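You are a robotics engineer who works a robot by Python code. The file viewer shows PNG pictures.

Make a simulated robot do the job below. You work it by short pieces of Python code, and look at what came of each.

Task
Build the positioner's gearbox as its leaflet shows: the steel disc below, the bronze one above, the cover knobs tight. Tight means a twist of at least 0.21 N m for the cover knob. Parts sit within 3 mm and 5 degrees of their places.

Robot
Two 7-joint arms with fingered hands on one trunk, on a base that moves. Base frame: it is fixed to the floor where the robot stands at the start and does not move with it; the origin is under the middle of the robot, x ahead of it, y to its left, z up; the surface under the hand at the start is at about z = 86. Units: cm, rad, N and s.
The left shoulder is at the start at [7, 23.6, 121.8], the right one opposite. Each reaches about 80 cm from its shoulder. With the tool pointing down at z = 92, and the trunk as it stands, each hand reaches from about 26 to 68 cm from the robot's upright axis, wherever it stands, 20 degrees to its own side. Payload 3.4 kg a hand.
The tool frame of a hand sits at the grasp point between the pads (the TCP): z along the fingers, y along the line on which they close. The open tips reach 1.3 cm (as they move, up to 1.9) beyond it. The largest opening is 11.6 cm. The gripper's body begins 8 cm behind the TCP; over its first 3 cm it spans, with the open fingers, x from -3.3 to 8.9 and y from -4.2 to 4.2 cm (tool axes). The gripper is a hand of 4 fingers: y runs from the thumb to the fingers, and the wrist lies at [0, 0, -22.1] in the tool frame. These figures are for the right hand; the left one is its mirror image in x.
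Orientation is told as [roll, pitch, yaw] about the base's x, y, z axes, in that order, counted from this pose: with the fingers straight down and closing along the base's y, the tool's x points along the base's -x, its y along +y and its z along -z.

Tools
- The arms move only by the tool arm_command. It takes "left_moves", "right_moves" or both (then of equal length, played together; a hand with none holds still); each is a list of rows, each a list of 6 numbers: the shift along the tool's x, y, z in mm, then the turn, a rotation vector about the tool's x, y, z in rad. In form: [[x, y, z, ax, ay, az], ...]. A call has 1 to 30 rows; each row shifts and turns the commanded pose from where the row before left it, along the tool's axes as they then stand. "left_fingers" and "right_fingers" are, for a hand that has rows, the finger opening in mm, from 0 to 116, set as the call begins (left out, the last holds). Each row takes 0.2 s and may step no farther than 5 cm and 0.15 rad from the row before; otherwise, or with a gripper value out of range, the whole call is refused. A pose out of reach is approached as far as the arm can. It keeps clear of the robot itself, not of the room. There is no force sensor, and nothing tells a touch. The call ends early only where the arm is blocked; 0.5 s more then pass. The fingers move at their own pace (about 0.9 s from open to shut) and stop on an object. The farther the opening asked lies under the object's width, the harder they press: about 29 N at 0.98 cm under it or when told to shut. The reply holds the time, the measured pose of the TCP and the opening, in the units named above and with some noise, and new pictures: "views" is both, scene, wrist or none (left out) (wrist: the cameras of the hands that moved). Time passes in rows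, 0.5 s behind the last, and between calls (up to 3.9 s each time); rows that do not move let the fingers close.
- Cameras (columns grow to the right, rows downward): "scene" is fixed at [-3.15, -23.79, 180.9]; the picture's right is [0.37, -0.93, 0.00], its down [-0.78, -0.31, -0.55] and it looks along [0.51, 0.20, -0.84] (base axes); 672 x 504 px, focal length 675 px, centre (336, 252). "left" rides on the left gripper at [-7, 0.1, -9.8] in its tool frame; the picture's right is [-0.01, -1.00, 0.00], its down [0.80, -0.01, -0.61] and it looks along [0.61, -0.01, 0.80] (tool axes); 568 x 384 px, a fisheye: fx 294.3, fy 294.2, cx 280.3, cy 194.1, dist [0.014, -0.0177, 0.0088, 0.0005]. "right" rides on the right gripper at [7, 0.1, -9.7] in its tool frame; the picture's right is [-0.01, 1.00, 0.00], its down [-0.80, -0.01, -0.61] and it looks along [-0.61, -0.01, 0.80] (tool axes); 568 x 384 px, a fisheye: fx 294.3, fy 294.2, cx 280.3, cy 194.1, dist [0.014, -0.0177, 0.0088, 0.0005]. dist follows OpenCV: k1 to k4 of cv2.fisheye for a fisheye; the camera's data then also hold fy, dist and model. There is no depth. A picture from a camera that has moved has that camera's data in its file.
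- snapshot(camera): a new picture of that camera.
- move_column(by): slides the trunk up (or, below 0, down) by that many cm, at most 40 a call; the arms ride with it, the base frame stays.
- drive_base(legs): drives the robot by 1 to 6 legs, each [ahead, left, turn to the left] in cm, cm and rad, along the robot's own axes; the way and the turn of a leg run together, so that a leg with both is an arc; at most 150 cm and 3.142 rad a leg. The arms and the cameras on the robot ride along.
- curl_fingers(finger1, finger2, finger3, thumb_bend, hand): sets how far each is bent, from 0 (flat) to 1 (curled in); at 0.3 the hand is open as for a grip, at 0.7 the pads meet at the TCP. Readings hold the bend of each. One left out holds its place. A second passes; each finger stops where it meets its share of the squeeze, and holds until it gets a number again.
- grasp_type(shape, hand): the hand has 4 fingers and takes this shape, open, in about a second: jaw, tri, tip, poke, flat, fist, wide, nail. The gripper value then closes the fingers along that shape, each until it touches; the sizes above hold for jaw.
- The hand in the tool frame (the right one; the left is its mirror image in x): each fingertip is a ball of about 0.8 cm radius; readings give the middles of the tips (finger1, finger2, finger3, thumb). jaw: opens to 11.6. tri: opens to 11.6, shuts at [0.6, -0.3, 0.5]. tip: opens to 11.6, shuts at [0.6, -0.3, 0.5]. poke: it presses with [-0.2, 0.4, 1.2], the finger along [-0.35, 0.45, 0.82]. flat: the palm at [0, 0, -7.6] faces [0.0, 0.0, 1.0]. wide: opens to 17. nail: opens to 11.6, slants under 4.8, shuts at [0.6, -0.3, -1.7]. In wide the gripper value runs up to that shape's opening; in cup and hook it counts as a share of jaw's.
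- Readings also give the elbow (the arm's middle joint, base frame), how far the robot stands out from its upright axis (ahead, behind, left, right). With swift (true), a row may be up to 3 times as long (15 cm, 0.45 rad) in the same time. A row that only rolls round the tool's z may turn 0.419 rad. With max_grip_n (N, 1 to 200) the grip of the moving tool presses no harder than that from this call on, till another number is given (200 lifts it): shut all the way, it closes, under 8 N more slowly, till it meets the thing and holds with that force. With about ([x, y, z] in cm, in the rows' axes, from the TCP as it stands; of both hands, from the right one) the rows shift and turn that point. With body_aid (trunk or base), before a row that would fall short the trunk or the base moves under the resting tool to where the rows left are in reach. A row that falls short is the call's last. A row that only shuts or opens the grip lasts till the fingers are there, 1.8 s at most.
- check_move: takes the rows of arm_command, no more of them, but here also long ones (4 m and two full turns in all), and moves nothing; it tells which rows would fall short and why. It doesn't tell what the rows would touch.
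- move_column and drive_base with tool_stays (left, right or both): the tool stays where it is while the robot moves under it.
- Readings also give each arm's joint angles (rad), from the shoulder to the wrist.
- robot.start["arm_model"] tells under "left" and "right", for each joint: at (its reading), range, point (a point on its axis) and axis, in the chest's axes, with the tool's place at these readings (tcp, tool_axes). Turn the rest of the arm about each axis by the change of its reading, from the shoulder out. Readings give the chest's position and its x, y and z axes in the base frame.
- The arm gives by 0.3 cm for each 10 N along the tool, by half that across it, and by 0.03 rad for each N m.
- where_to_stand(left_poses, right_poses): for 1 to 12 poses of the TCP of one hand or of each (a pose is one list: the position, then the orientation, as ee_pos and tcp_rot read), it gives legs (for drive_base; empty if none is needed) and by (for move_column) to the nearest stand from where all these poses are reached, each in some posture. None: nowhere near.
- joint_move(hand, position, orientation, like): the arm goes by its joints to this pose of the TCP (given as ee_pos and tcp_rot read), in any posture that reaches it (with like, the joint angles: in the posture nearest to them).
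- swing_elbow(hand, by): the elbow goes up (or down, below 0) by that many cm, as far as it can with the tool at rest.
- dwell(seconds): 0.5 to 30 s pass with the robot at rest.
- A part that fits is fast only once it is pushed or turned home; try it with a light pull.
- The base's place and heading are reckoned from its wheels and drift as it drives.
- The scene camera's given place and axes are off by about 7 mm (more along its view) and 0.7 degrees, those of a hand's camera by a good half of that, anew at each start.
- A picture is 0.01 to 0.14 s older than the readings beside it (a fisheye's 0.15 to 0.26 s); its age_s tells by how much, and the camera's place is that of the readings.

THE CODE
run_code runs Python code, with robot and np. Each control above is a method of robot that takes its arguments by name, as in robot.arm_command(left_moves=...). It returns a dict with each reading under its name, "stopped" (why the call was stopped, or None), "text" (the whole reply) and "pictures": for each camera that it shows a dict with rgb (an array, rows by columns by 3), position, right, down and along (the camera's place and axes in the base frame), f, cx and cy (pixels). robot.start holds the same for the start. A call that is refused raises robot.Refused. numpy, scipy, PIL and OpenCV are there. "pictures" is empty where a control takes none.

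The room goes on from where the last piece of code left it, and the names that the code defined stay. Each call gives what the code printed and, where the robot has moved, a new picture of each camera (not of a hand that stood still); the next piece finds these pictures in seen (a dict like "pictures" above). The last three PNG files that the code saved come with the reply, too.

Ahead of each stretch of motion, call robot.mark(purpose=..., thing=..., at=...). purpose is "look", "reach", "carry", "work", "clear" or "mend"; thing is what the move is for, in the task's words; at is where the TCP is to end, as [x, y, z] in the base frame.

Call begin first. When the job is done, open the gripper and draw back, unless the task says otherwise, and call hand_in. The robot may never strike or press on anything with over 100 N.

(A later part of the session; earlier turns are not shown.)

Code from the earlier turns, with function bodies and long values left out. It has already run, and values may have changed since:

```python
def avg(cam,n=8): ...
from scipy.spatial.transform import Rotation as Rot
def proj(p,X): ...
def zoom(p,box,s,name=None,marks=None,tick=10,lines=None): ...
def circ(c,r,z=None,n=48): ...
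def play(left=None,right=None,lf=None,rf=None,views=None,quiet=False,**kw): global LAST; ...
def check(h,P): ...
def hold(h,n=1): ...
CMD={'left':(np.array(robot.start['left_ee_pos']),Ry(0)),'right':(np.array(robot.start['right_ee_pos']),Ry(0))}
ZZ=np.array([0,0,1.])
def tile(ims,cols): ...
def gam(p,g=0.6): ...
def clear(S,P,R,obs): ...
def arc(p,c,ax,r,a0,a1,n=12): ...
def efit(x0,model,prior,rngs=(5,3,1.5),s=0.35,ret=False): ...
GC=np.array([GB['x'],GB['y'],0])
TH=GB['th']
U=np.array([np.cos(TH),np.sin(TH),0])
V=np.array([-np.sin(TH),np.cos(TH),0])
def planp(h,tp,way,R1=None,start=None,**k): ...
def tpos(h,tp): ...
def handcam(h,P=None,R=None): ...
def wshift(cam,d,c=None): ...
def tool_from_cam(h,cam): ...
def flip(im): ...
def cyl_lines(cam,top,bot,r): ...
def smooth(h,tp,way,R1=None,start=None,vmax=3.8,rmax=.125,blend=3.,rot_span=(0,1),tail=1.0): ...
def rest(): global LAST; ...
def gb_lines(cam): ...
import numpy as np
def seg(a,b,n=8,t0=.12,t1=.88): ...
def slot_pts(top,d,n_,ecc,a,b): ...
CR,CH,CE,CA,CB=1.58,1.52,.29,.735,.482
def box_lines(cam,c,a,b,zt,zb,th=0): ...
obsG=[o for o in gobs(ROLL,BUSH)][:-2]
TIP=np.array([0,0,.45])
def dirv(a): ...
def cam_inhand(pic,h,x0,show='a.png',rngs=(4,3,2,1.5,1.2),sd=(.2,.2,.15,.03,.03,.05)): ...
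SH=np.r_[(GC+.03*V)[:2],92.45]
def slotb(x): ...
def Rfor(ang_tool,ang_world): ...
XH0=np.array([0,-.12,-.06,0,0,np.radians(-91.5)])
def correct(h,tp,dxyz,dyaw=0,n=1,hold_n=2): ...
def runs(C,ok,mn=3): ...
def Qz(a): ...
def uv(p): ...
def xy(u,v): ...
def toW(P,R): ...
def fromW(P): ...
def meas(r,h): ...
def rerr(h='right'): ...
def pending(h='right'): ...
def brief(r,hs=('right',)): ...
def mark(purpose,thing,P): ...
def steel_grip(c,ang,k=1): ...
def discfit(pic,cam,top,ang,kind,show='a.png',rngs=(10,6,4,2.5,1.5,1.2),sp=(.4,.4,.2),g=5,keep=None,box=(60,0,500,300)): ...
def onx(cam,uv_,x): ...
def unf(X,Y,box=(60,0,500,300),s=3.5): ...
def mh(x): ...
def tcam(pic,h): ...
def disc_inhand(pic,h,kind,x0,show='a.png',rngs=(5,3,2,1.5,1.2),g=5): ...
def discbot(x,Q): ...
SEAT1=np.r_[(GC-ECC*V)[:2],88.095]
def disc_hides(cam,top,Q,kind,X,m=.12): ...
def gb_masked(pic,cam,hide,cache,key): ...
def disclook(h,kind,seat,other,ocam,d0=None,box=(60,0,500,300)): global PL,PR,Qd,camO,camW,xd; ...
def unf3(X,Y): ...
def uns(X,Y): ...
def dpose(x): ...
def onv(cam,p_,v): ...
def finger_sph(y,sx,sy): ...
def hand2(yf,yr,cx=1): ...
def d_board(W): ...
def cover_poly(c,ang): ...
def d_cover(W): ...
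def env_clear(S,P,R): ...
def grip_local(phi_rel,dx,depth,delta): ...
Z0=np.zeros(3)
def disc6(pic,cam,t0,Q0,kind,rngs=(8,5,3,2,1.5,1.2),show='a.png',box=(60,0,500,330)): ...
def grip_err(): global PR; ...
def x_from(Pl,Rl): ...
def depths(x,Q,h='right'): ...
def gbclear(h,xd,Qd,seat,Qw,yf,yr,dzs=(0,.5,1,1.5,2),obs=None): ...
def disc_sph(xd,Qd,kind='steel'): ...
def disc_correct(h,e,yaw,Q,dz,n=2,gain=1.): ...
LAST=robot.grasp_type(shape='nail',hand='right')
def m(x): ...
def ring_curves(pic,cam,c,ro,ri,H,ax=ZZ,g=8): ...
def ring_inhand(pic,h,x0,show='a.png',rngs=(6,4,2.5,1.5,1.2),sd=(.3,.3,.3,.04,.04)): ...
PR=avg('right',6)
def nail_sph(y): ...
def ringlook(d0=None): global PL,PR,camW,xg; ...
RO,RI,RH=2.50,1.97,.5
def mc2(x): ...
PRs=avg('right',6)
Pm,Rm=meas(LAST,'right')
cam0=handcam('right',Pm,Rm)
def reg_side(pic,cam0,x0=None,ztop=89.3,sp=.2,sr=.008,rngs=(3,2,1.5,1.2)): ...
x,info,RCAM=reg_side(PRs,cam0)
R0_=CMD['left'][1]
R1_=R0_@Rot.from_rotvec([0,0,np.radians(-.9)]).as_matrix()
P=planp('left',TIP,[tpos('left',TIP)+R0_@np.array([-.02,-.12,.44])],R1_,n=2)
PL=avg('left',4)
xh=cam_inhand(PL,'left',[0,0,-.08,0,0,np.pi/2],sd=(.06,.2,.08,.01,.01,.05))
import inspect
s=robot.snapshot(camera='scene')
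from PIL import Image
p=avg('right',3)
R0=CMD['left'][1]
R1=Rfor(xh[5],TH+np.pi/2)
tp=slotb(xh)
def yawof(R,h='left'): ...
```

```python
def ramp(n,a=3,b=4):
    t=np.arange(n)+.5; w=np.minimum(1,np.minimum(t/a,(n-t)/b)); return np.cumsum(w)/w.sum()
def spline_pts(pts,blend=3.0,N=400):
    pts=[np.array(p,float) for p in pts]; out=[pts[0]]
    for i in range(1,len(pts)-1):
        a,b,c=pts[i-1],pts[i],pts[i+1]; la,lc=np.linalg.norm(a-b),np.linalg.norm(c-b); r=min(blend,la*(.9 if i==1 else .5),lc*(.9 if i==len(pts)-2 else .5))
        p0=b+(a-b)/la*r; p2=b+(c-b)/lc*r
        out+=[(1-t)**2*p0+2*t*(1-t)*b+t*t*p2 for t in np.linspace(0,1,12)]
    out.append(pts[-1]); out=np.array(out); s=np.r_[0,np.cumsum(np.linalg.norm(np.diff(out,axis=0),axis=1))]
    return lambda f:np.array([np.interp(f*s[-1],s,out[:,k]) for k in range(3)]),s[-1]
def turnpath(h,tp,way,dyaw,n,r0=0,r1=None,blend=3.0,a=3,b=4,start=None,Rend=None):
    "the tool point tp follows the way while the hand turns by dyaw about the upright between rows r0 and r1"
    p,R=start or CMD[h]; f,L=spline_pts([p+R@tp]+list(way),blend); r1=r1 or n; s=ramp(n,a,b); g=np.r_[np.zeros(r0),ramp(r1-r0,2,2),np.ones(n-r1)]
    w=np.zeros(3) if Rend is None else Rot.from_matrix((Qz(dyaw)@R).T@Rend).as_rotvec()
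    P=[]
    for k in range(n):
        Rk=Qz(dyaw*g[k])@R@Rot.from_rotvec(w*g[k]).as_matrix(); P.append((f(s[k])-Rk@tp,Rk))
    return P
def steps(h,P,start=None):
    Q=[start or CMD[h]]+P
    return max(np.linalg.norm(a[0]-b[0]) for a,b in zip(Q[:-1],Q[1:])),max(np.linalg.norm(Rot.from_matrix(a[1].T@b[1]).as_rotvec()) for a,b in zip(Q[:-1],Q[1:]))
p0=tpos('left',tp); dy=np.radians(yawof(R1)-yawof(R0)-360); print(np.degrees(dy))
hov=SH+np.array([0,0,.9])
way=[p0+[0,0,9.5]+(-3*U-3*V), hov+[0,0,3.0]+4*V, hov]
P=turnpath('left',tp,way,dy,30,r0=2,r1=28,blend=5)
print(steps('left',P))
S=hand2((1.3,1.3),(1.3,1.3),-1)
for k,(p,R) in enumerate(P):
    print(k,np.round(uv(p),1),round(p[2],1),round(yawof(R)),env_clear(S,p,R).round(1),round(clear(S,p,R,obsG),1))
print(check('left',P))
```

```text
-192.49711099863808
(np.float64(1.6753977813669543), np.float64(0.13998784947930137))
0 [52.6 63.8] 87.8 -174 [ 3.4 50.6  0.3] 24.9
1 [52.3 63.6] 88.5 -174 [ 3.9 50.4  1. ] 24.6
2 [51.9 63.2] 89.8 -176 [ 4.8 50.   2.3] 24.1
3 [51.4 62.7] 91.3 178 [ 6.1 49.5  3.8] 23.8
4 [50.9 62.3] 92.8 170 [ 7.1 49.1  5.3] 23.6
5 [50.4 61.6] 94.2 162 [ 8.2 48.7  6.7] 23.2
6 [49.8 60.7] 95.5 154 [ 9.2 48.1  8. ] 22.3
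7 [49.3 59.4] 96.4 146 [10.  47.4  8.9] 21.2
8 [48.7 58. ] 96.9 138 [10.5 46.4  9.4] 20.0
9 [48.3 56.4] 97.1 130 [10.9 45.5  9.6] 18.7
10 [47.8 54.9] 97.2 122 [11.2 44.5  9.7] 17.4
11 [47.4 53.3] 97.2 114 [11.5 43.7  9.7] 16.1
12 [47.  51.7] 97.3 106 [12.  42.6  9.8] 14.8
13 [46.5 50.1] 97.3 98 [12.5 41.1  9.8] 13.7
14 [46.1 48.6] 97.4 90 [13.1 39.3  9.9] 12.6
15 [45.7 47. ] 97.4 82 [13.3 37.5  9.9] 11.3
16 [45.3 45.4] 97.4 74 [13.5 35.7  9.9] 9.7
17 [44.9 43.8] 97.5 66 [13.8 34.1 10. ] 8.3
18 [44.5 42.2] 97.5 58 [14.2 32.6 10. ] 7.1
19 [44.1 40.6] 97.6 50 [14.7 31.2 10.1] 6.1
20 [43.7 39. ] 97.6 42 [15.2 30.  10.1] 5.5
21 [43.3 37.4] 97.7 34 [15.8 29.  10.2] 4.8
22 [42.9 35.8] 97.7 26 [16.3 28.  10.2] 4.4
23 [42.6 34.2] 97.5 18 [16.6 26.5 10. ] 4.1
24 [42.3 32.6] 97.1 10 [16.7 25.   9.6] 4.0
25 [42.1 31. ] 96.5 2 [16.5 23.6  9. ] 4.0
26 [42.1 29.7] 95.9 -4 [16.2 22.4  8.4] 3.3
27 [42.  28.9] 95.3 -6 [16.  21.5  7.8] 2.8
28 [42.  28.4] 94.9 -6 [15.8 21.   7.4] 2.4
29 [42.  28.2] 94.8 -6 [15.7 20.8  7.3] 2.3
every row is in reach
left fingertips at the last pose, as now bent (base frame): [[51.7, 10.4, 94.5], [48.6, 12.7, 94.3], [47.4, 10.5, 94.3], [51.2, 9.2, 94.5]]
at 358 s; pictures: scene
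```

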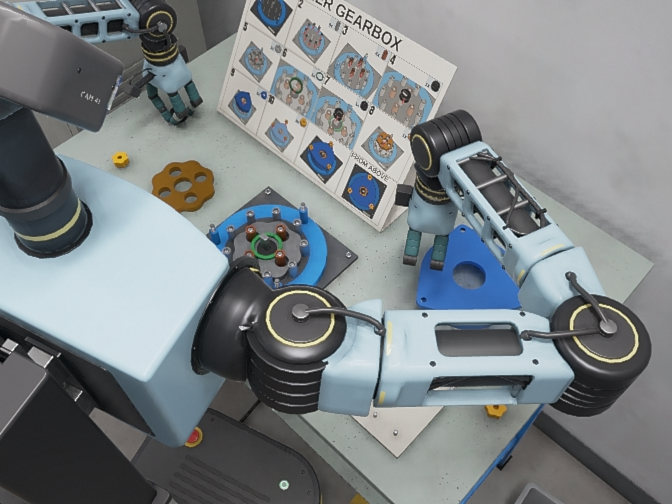

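```python
mark('carry','second cam',P[-1][0])
r=play(left=P,max_grip_n=8); rest(); brief(LAST,('left',))
PLh=avg('left',4); xh=cam_inhand(PLh,'left',xh,show='a.png')
PRo=avg('right',6); c=proj(RCAM,SH).astype(int)
flip(zoom(dict(PRo,rgb=gam(PRo,.7)),(c[0]-90,max(0,c[1]-70),c[0]+90,min(384,c[1]+50)),7)).save('b.png'); print(c)
```

```text
left t=365.1 pos [49.55 10.1  94.69] err [-0.13  0.36 -0.11] [ 0.13 -0.    0.25] w 0.36 stopped None
   tips [[-1.88, 0.85, 0.22], [1.92, 1.18, 0.44], [1.89, -1.24, 0.53], [-2.02, -0.48, 0.23]] q [1.478, 0.311, -1.688, 1.977, -1.703, 1.45, -0.298]
left t=365.6 pos [49.54 10.1  94.68] err [-0.14  0.36 -0.12] [ 0.13 -0.    0.25] w 0.36 stopped None
   tips [[-1.88, 0.85, 0.22], [1.92, 1.18, 0.44], [1.89, -1.24, 0.53], [-2.02, -0.48, 0.23]] q [1.478, 0.311, -1.688, 1.977, -1.703, 1.45, -0.298]
in hand [ 0.023  0.025 -0.278] [ 0.2 -1.7 83.7] 27 0.12
[288 348]
at 366 s; pictures: scene, left, a.png, b.png
```

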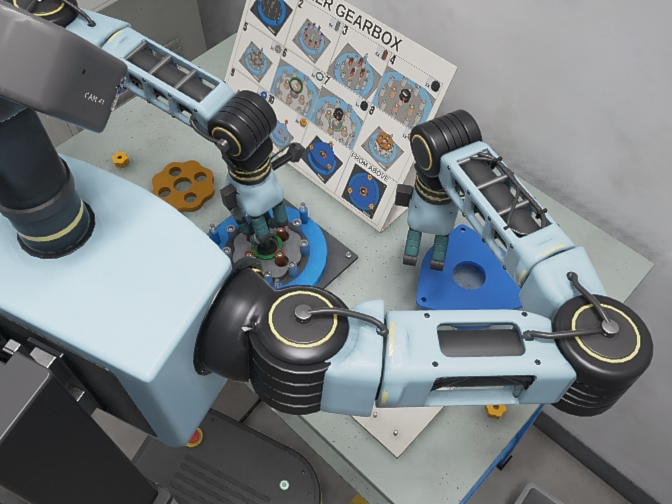

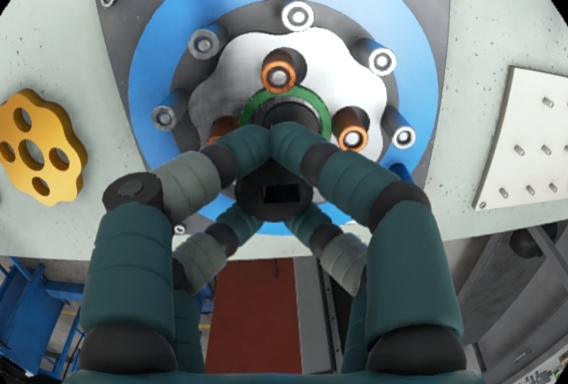

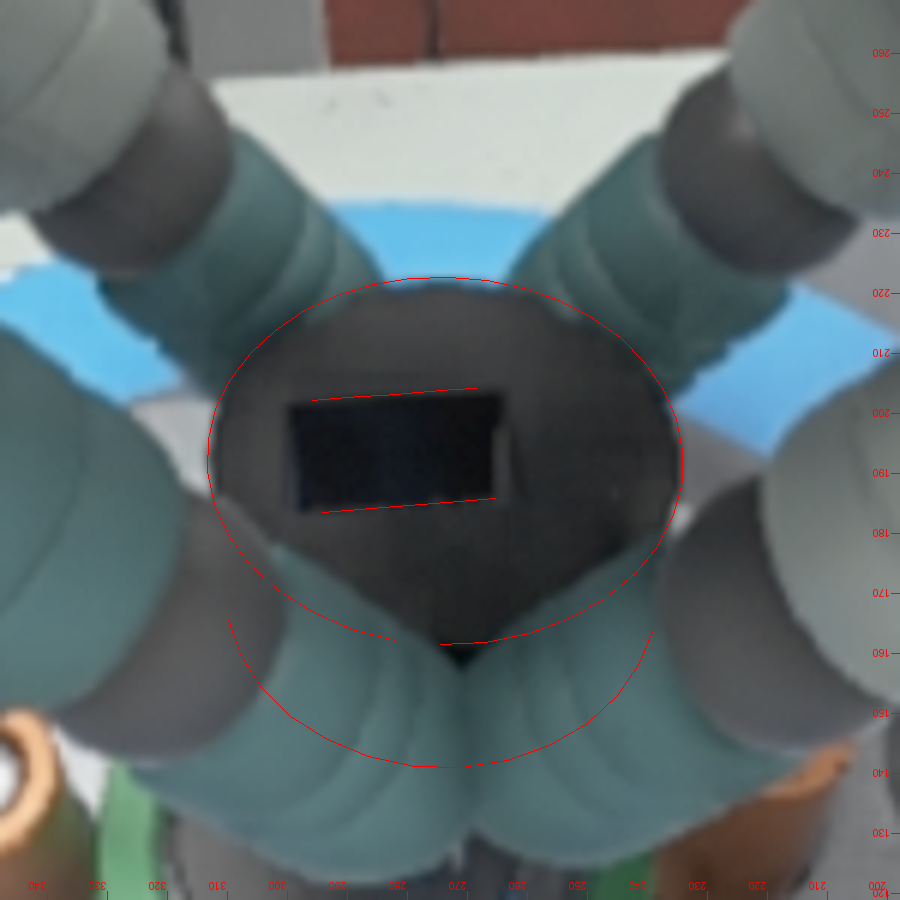

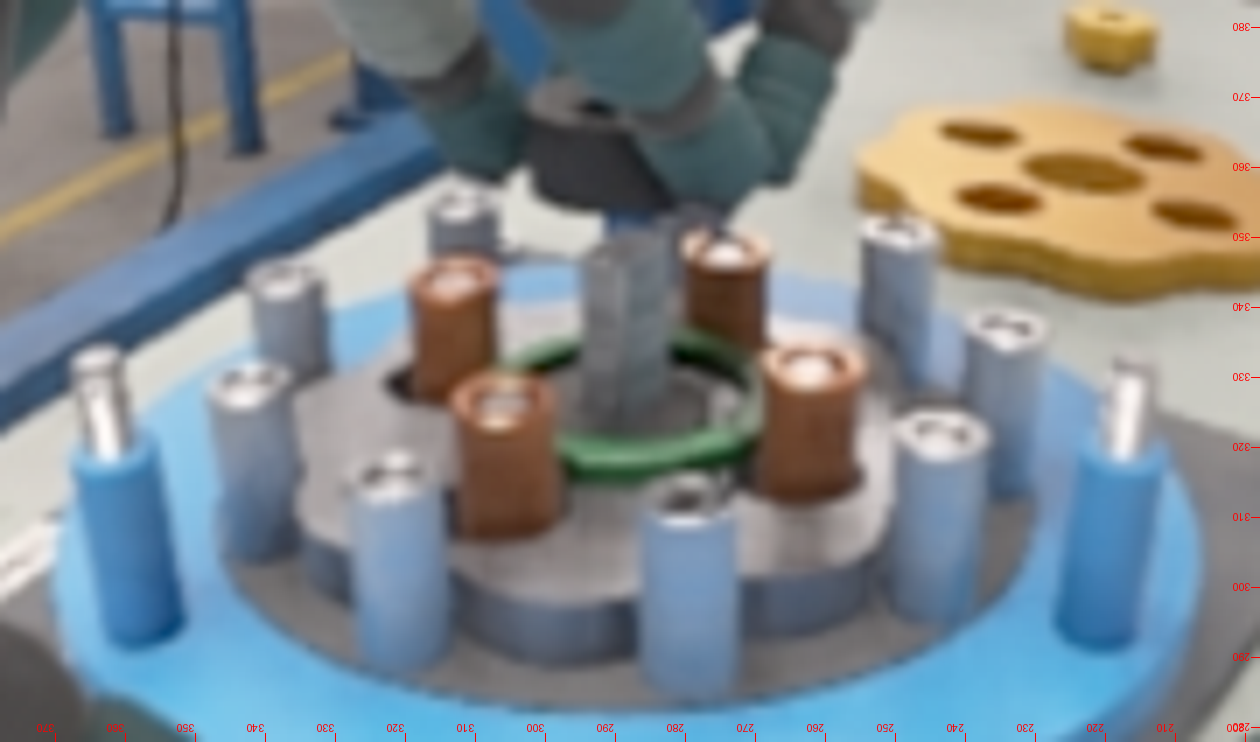

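```python
XH2=np.array([.15,.05,-.07,0,0,np.radians(83.8)])
def hand_hides(h,cam,X,S=None,m=.15):
    "which of the world points X the hand's own fingers hide from the camera"
    Pf,Rf=tool_from_cam(h,cam) if S is None else S[1:]
    T=np.array(LAST[h+'_fingertips']); y=np.abs(T[:,1]).max()
    Sp=hand2((y,y),(y,y),1 if h=='right' else -1)[:56]; W=Pf+Sp[:,:3]@Rf.T; o=np.asarray(cam['position']); d=X-o; L=np.linalg.norm(d,axis=1); d/=L[:,None]
    t=np.clip((W-o)@d.T,0,L[None]); dist=np.linalg.norm((W-o)[:,None]-t[...,None]*d[None],axis=2)
    return (dist<Sp[:,3:4]+m).any(0)
def regown(pic,h,x0=None,extra=None,rngs=(5,3,2,1.5,1.2),kind='steel',top=None):
    Pm,Rm=meas(LAST,h); cam0=handcam(h,Pm,Rm); cache={}; x0=np.zeros(6) if x0 is None else x0
    top=SEAT1+1.12*ZZ if top is None else top
    def hide(X):
        hd=(disc_hides(cam0,top,Qz(TH),kind,X)&(X[:,2]<top[2]+.05))|hand_hides(h,cam0,X)
        return hd if extra is None else hd|extra(cam0,X)
    m=lambda x:gb_masked(pic,wshift(cam0,x,Pm),hide,cache,0)
    x,info=efit(x0,m,lambda x:np.r_[x[:3]/.2,x[3:]/.008],rngs=rngs); cam=wshift(cam0,x,Pm); ls=[]
    for m_ in m(x):
        ok=np.broadcast_to(m_[5],len(m_[2]))<1e8; ls+=[proj(cam,s_) for s_ in runs(m_[2],ok,2)]
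    print('reg own',x.round(3),info['n'],round(info['med'],2)); return x,cam,ls
def camlook2(x0=None,d0=None):
    global xh,PR,PL,camW,camO
    PL=avg('left',5); PR=avg('right',8)
    x,cam,ls=regown(PL,'left',d0); Pf,Rf=tool_from_cam('left',cam); camW=cam
    flip(zoom(dict(PL,rgb=gam(PL,.8)),(110,0,460,250),4,lines=ls)).save('b.png')
    xl,il,caml=reg_side(PR,RCAM); camO=caml; print('side',xl.round(3),il['n'],round(il['med'],2))
    def geo(y):
        Q=Rf@Rot.from_rotvec([y[3],y[4],0]).as_matrix(); return Pf+Rf@y[:3],Q@np.array([0,0,-1.]),Q@dirv(y[5])
    def m(y):
        t,ax,d=geo(y); S=slot_pts(t,d,np.cross(ax,d),CE,CA,CB)
        M=[(PL,cam,arc(cam,t,ax,CR+y[6],a0,a1,n),'rgb',0,4) for a0,a1,n in((80,118,8),(242,280,8),(170,190,4))]
        M+=[(PL,cam,seg(S[i],S[(i+1)%4]),'rgb',0,4) for i in range(4)]
        M+=[(PR,caml,arc(caml,t-CH*ax,ax,CR,-70,5,10),'rgb',0,10)]
        return M
    y,info=efit(np.r_[XH2 if x0 is None else x0,0],m,lambda y:np.r_[(y[:6]-XH2)/np.array([.12,.1,.12,.012,.012,.04]),y[6]/.03],rngs=(2.5,2,1.5,1.2))
    xh=y[:6]; top,ax,d=geo(y); sb=top-CE*d-CH*ax; e=sb-SH
    print('in hand',y[:3].round(3),np.degrees(y[3:6]).round(1),round(y[6],3),info['n'],round(info['med'],2))
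    print('slot bottom - shaft top: U %.3f V %.3f z %.3f  bulge angle %.1f tilt'%(e@U,e@V,e[2],np.degrees(np.arctan2(d@V,d@U))),np.degrees([ax@U,ax@V]).round(1))
    c=proj(caml,SH).astype(int); q=dict(PR,rgb=gam(PR,.6)); box=(c[0]-30,c[1]-28,c[0]+30,c[1]+26); S=slot_pts(top,d,np.cross(ax,d),CE,CA,CB)
    w=proj(cam,top); hh=55
    tile([flip(zoom(q,box,11,lines=cyl_lines(caml,top,top-CH*ax,CR)+box_lines(caml,SH,.68,.43,92.45,88.1)+[proj(caml,np.array(S+S[:1]))])),flip(zoom(q,box,11)),
      flip(zoom(dict(PL,rgb=gam(PL,.6)),(int(w[0]-hh),int(w[1]-hh+5),int(w[0]+hh),int(w[1]+hh-6)),6,lines=cyl_lines(cam,top,top-CH*ax,CR)+[proj(cam,np.array(S+S[:1]))]))],3).save('a.png')
    return e,d,x
e,d,x=camlook2()
```

```text
reg own [-0.015  0.058  0.108 -0.004 -0.004  0.002] 134 0.21
side [ 0.015 -0.028  0.018 -0.001 -0.001  0.   ] 282 0.18
in hand [ 0.142  0.023 -0.124] [-0.1 -1.5 84. ] 0.033 53 0.16
slot bottom - shaft top: U -0.221 V 0.247 z 0.943  bulge angle 90.3 tilt [-1.7  0. ]
at 366 s; pictures: b.png, a.png
```

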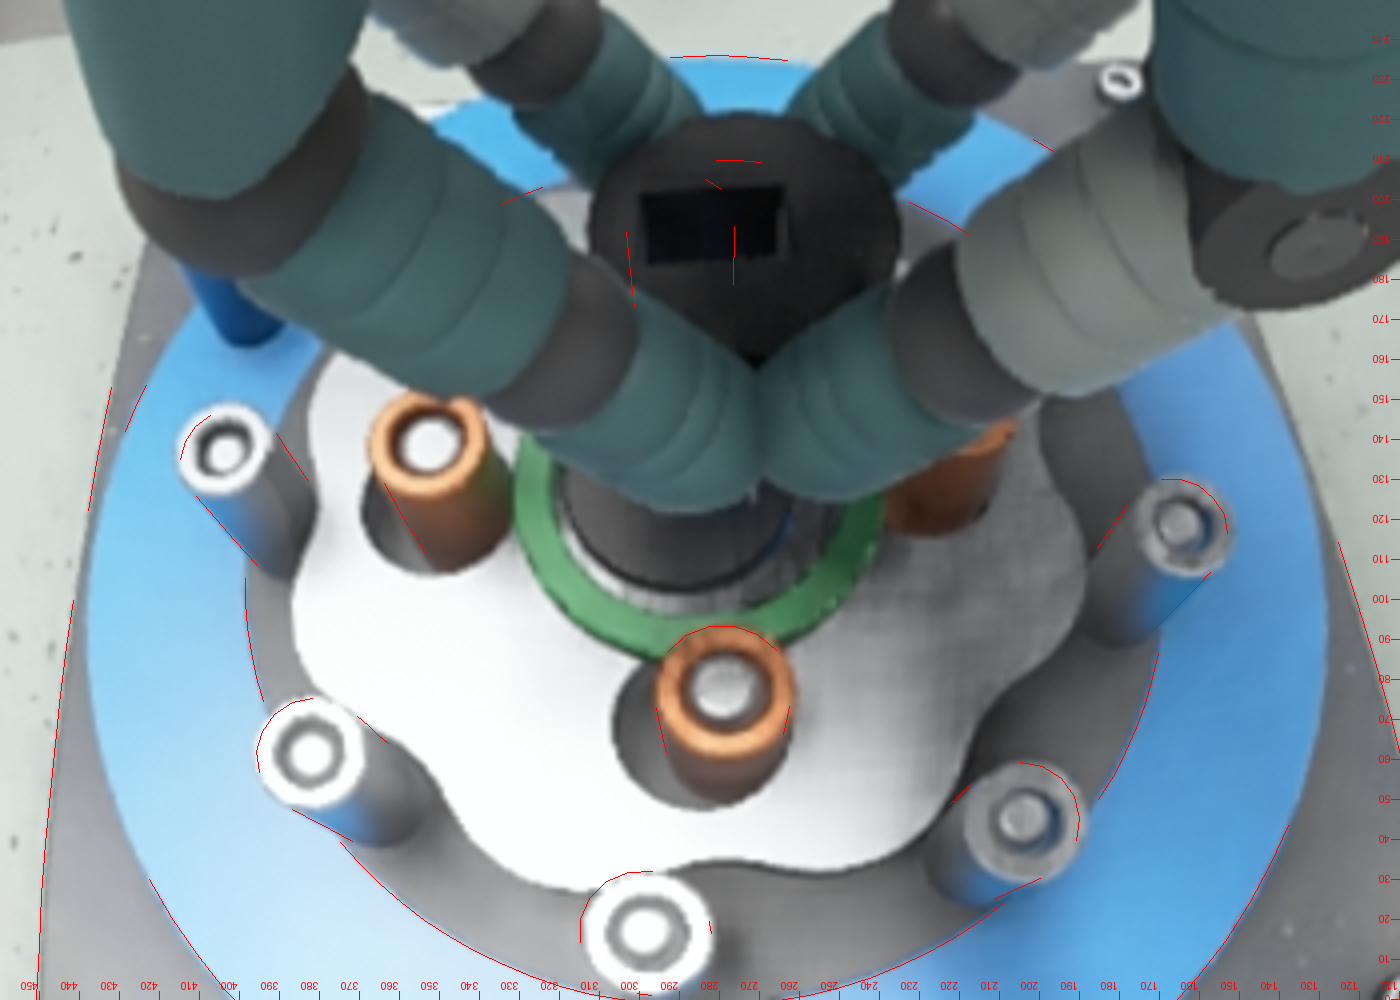

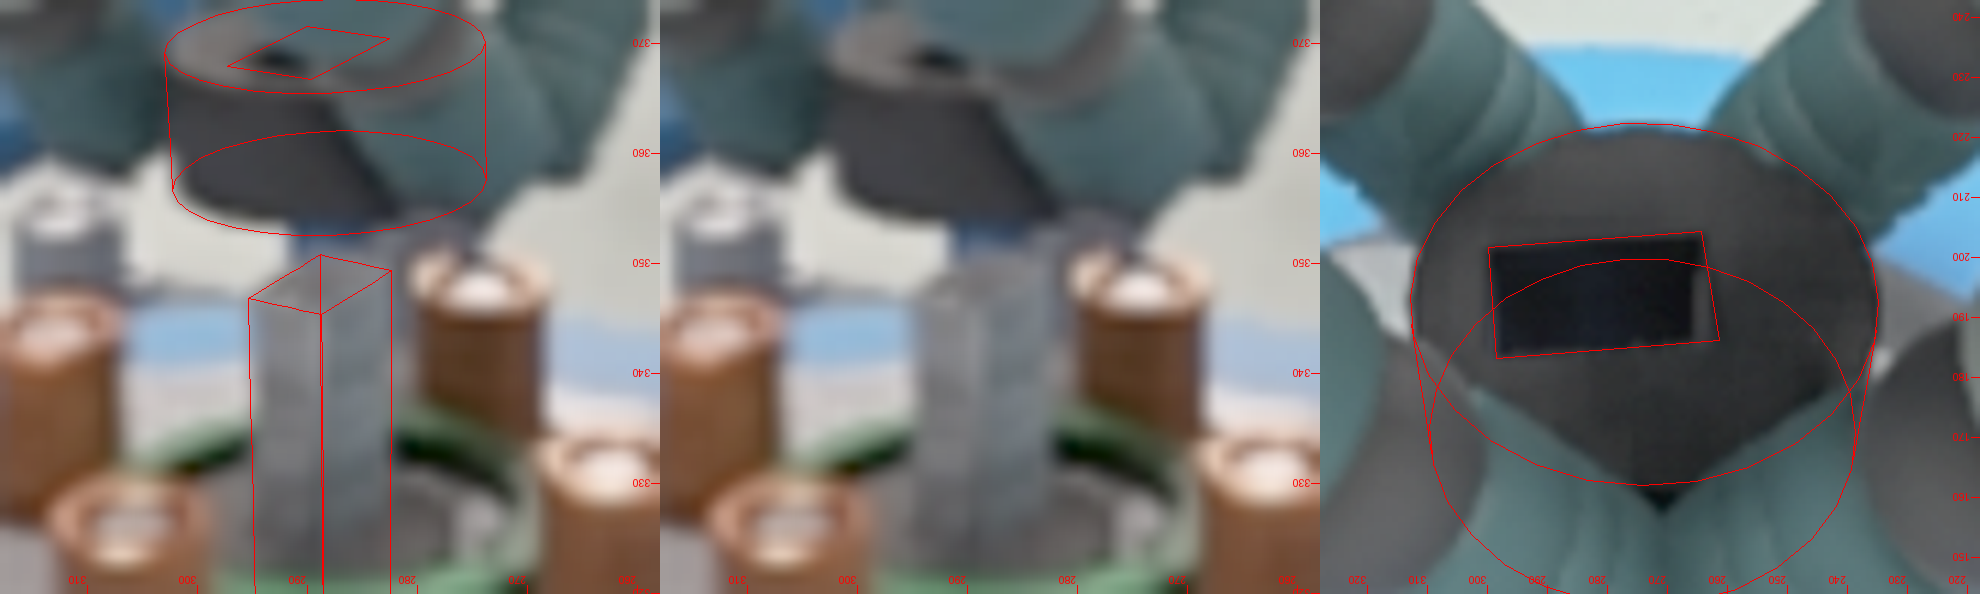

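```python
print(rerr('left').round(2), pending('left').round(2))
tp=slotb(xh)
dxy=-(e-np.r_[0,0,e[2]])+np.r_[pending('left')[:2],0]*0
print(dxy)
```

```text
[-0.14  0.36 -0.12] [-0.14  0.36  0.  ]
[ 0.10793139 -0.31345006  0.        ]
at 366 s; pictures: none, as the robot has not moved
```

```python
mark('carry','second cam',CMD['left'][0]+[0,0,-3.4])
dd=-(e-pending('left')); dd[2]=-.55
correct('left',tp,dd,np.radians(-.3),n=2,hold_n=1)
e,d,x=camlook2(xh,x)
```

```text
reading err [-0.13  0.44 -0.07] [-0.13  0.44  0.  ]
reg own [-0.033 -0.032  0.101 -0.003 -0.003  0.   ] 139 0.22
side [ 0.025 -0.023  0.008 -0.    -0.    -0.   ] 276 0.19
in hand [ 0.139  0.02  -0.132] [ 0.1 -1.5 83.5] 0.029 51 0.19
slot bottom - shaft top: U -0.272 V 0.257 z 0.445  bulge angle 90.2 tilt [-1.5  0.5]
at 367 s; pictures: scene, left, b.png, a.png
```

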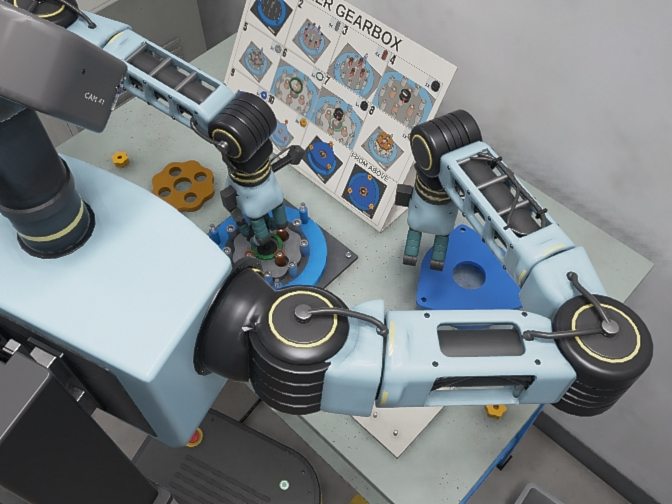

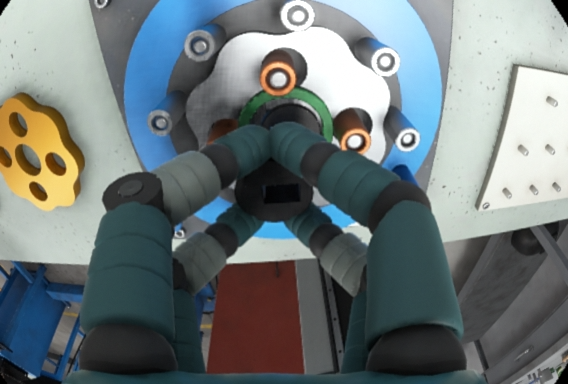

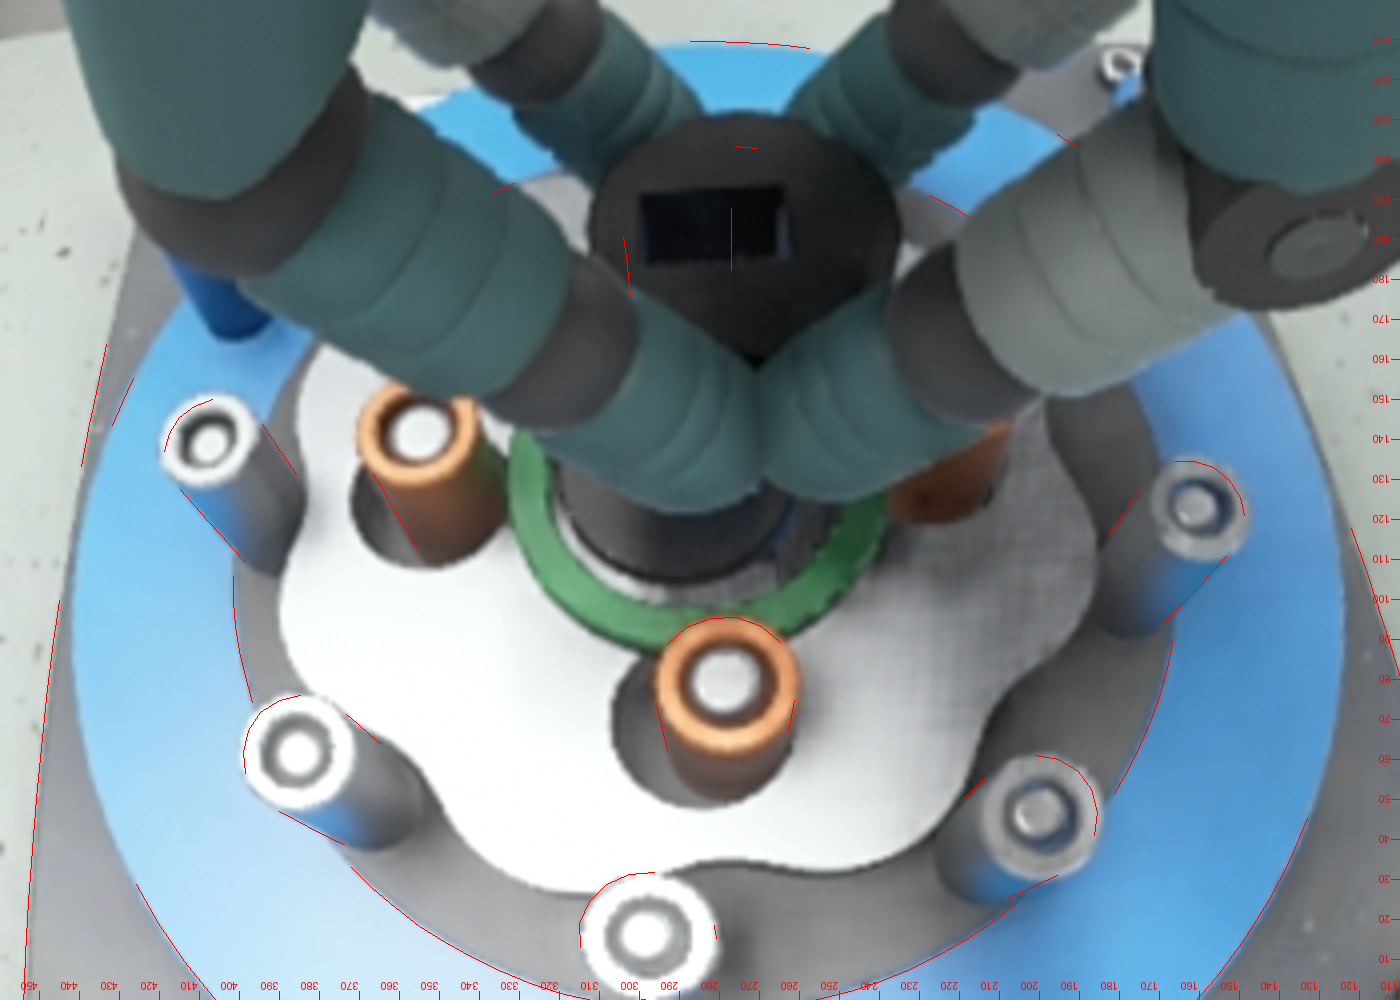

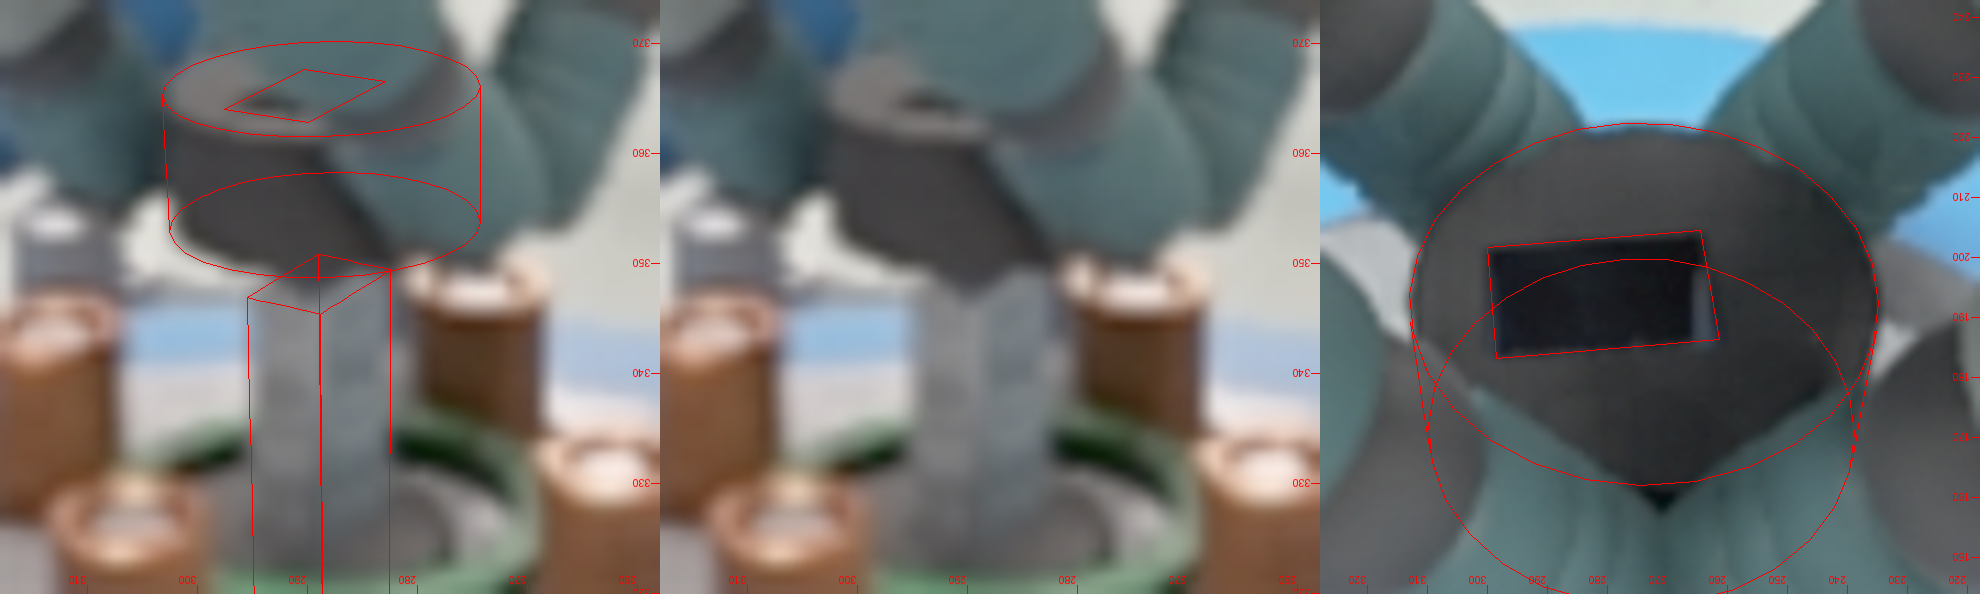

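```python
tp=slotb(xh); dd=-e.copy(); dd[2]=-.12
correct('left',tp,dd,np.radians(-.2),n=2,hold_n=1)
e,d,x=camlook2(xh,x)
```

```text
reading err [-0.23  0.44 -0.04] [-0.23  0.44  0.  ]
reg own [ 0.051 -0.055  0.002 -0.003 -0.003  0.   ] 148 0.21
side [ 0.027 -0.027  0.005 -0.001  0.     0.001] 275 0.18
in hand [ 0.161  0.016 -0.105] [-0.  -1.5 83.6] 0.034 53 0.19
slot bottom - shaft top: U -0.030 V -0.034 z 0.229  bulge angle 90.1 tilt [-1.5  0.3]
at 368 s; pictures: scene, left, b.png, a.png
```

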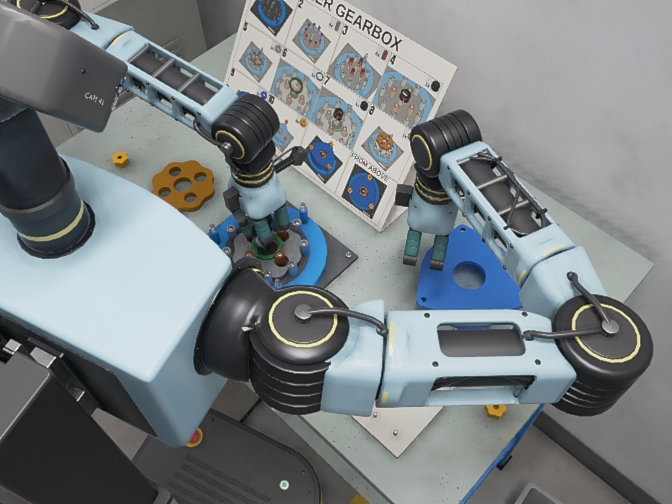

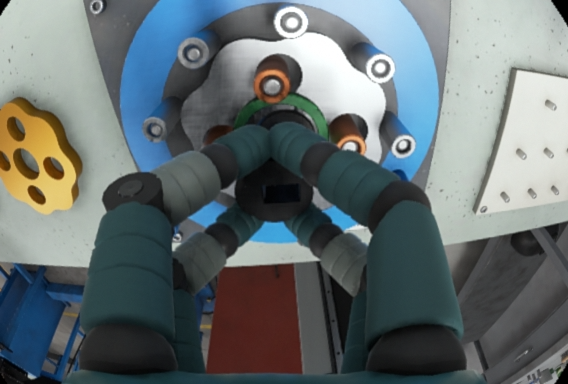

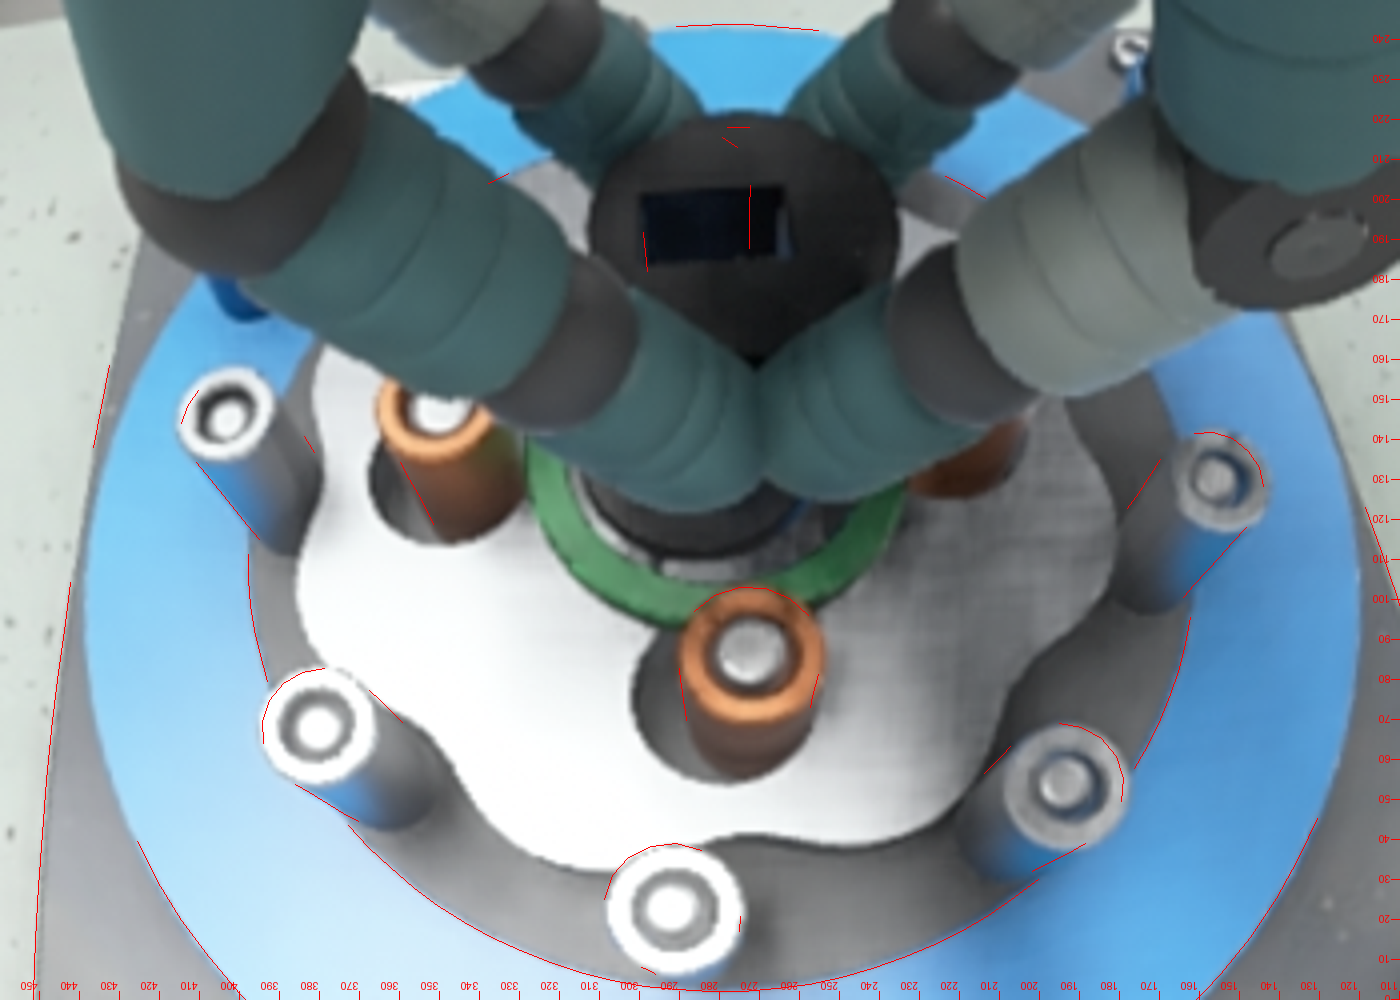

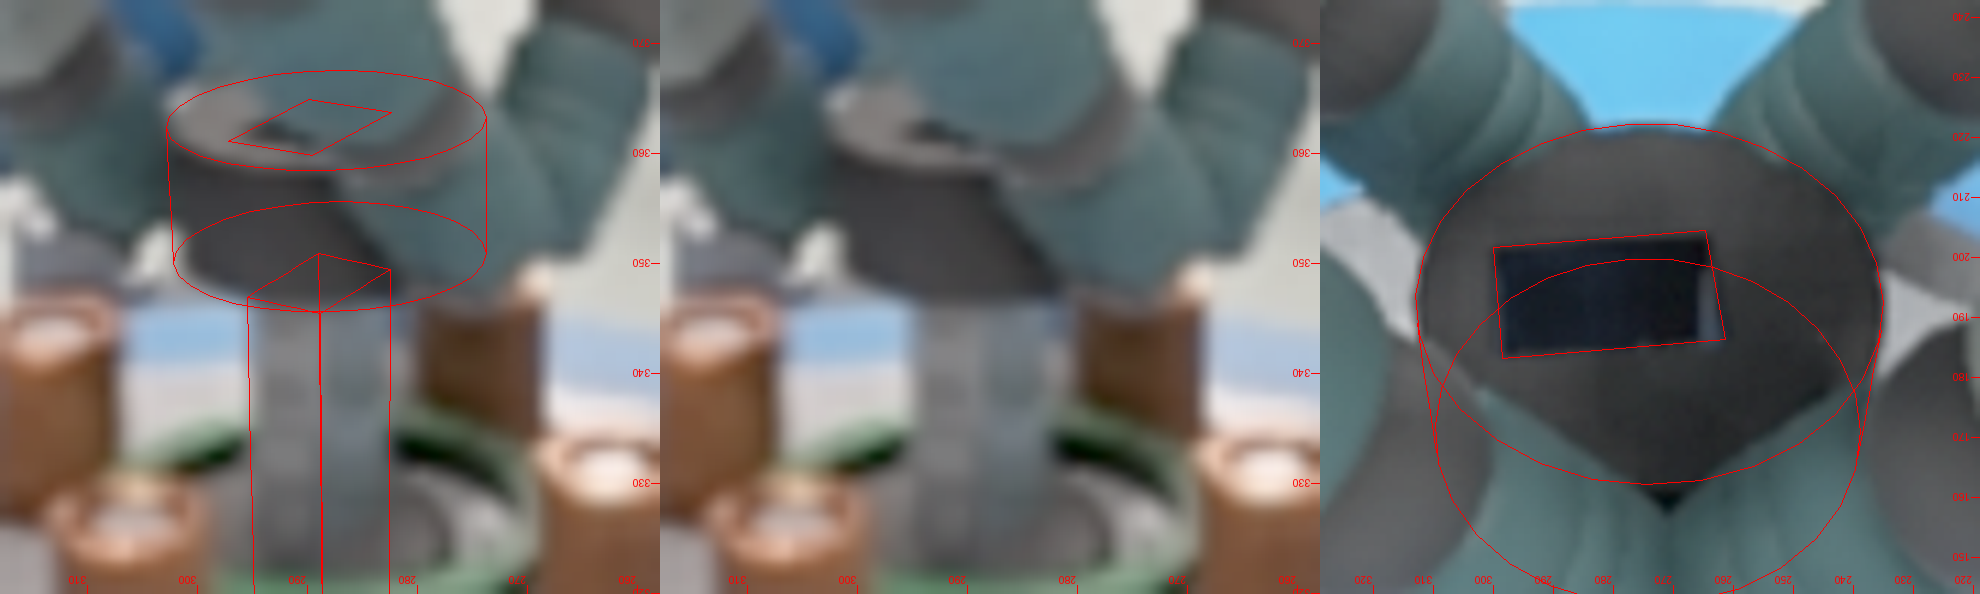

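```python
tp=slotb(xh); dd=.02*U+.02*V+np.array([0,0,-.85])
correct('left',tp,dd,0,n=3,hold_n=1); brief(LAST,('left',))
e,d,x=camlook2(xh,x)
```

```text
reading err [-0.11  0.32 -0.27] [-0.11  0.32  0.  ]
left t=369.6 pos [49.72  9.77 93.01] err [-0.11  0.32 -0.27] [0.02 0.38 0.3 ] w 0.36 stopped None
   tips [[-1.88, 0.85, 0.22], [1.92, 1.18, 0.44], [1.89, -1.24, 0.53], [-2.02, -0.48, 0.23]] q [1.454, 0.298, -1.714, 1.948, -1.726, 1.422, -0.319]
reg own [-0.052  0.087  0.28  -0.003 -0.005 -0.001] 139 0.21
side [ 0.019 -0.049  0.013 -0.002 -0.001  0.001] 275 0.2
in hand [ 0.153  0.007 -0.108] [ 0.  -1.1 83.9] 0.038 51 0.19
slot bottom - shaft top: U -0.008 V 0.002 z -0.571  bulge angle 89.7 tilt [-1.   0.3]
at 370 s; pictures: scene, left, b.png, a.png
```

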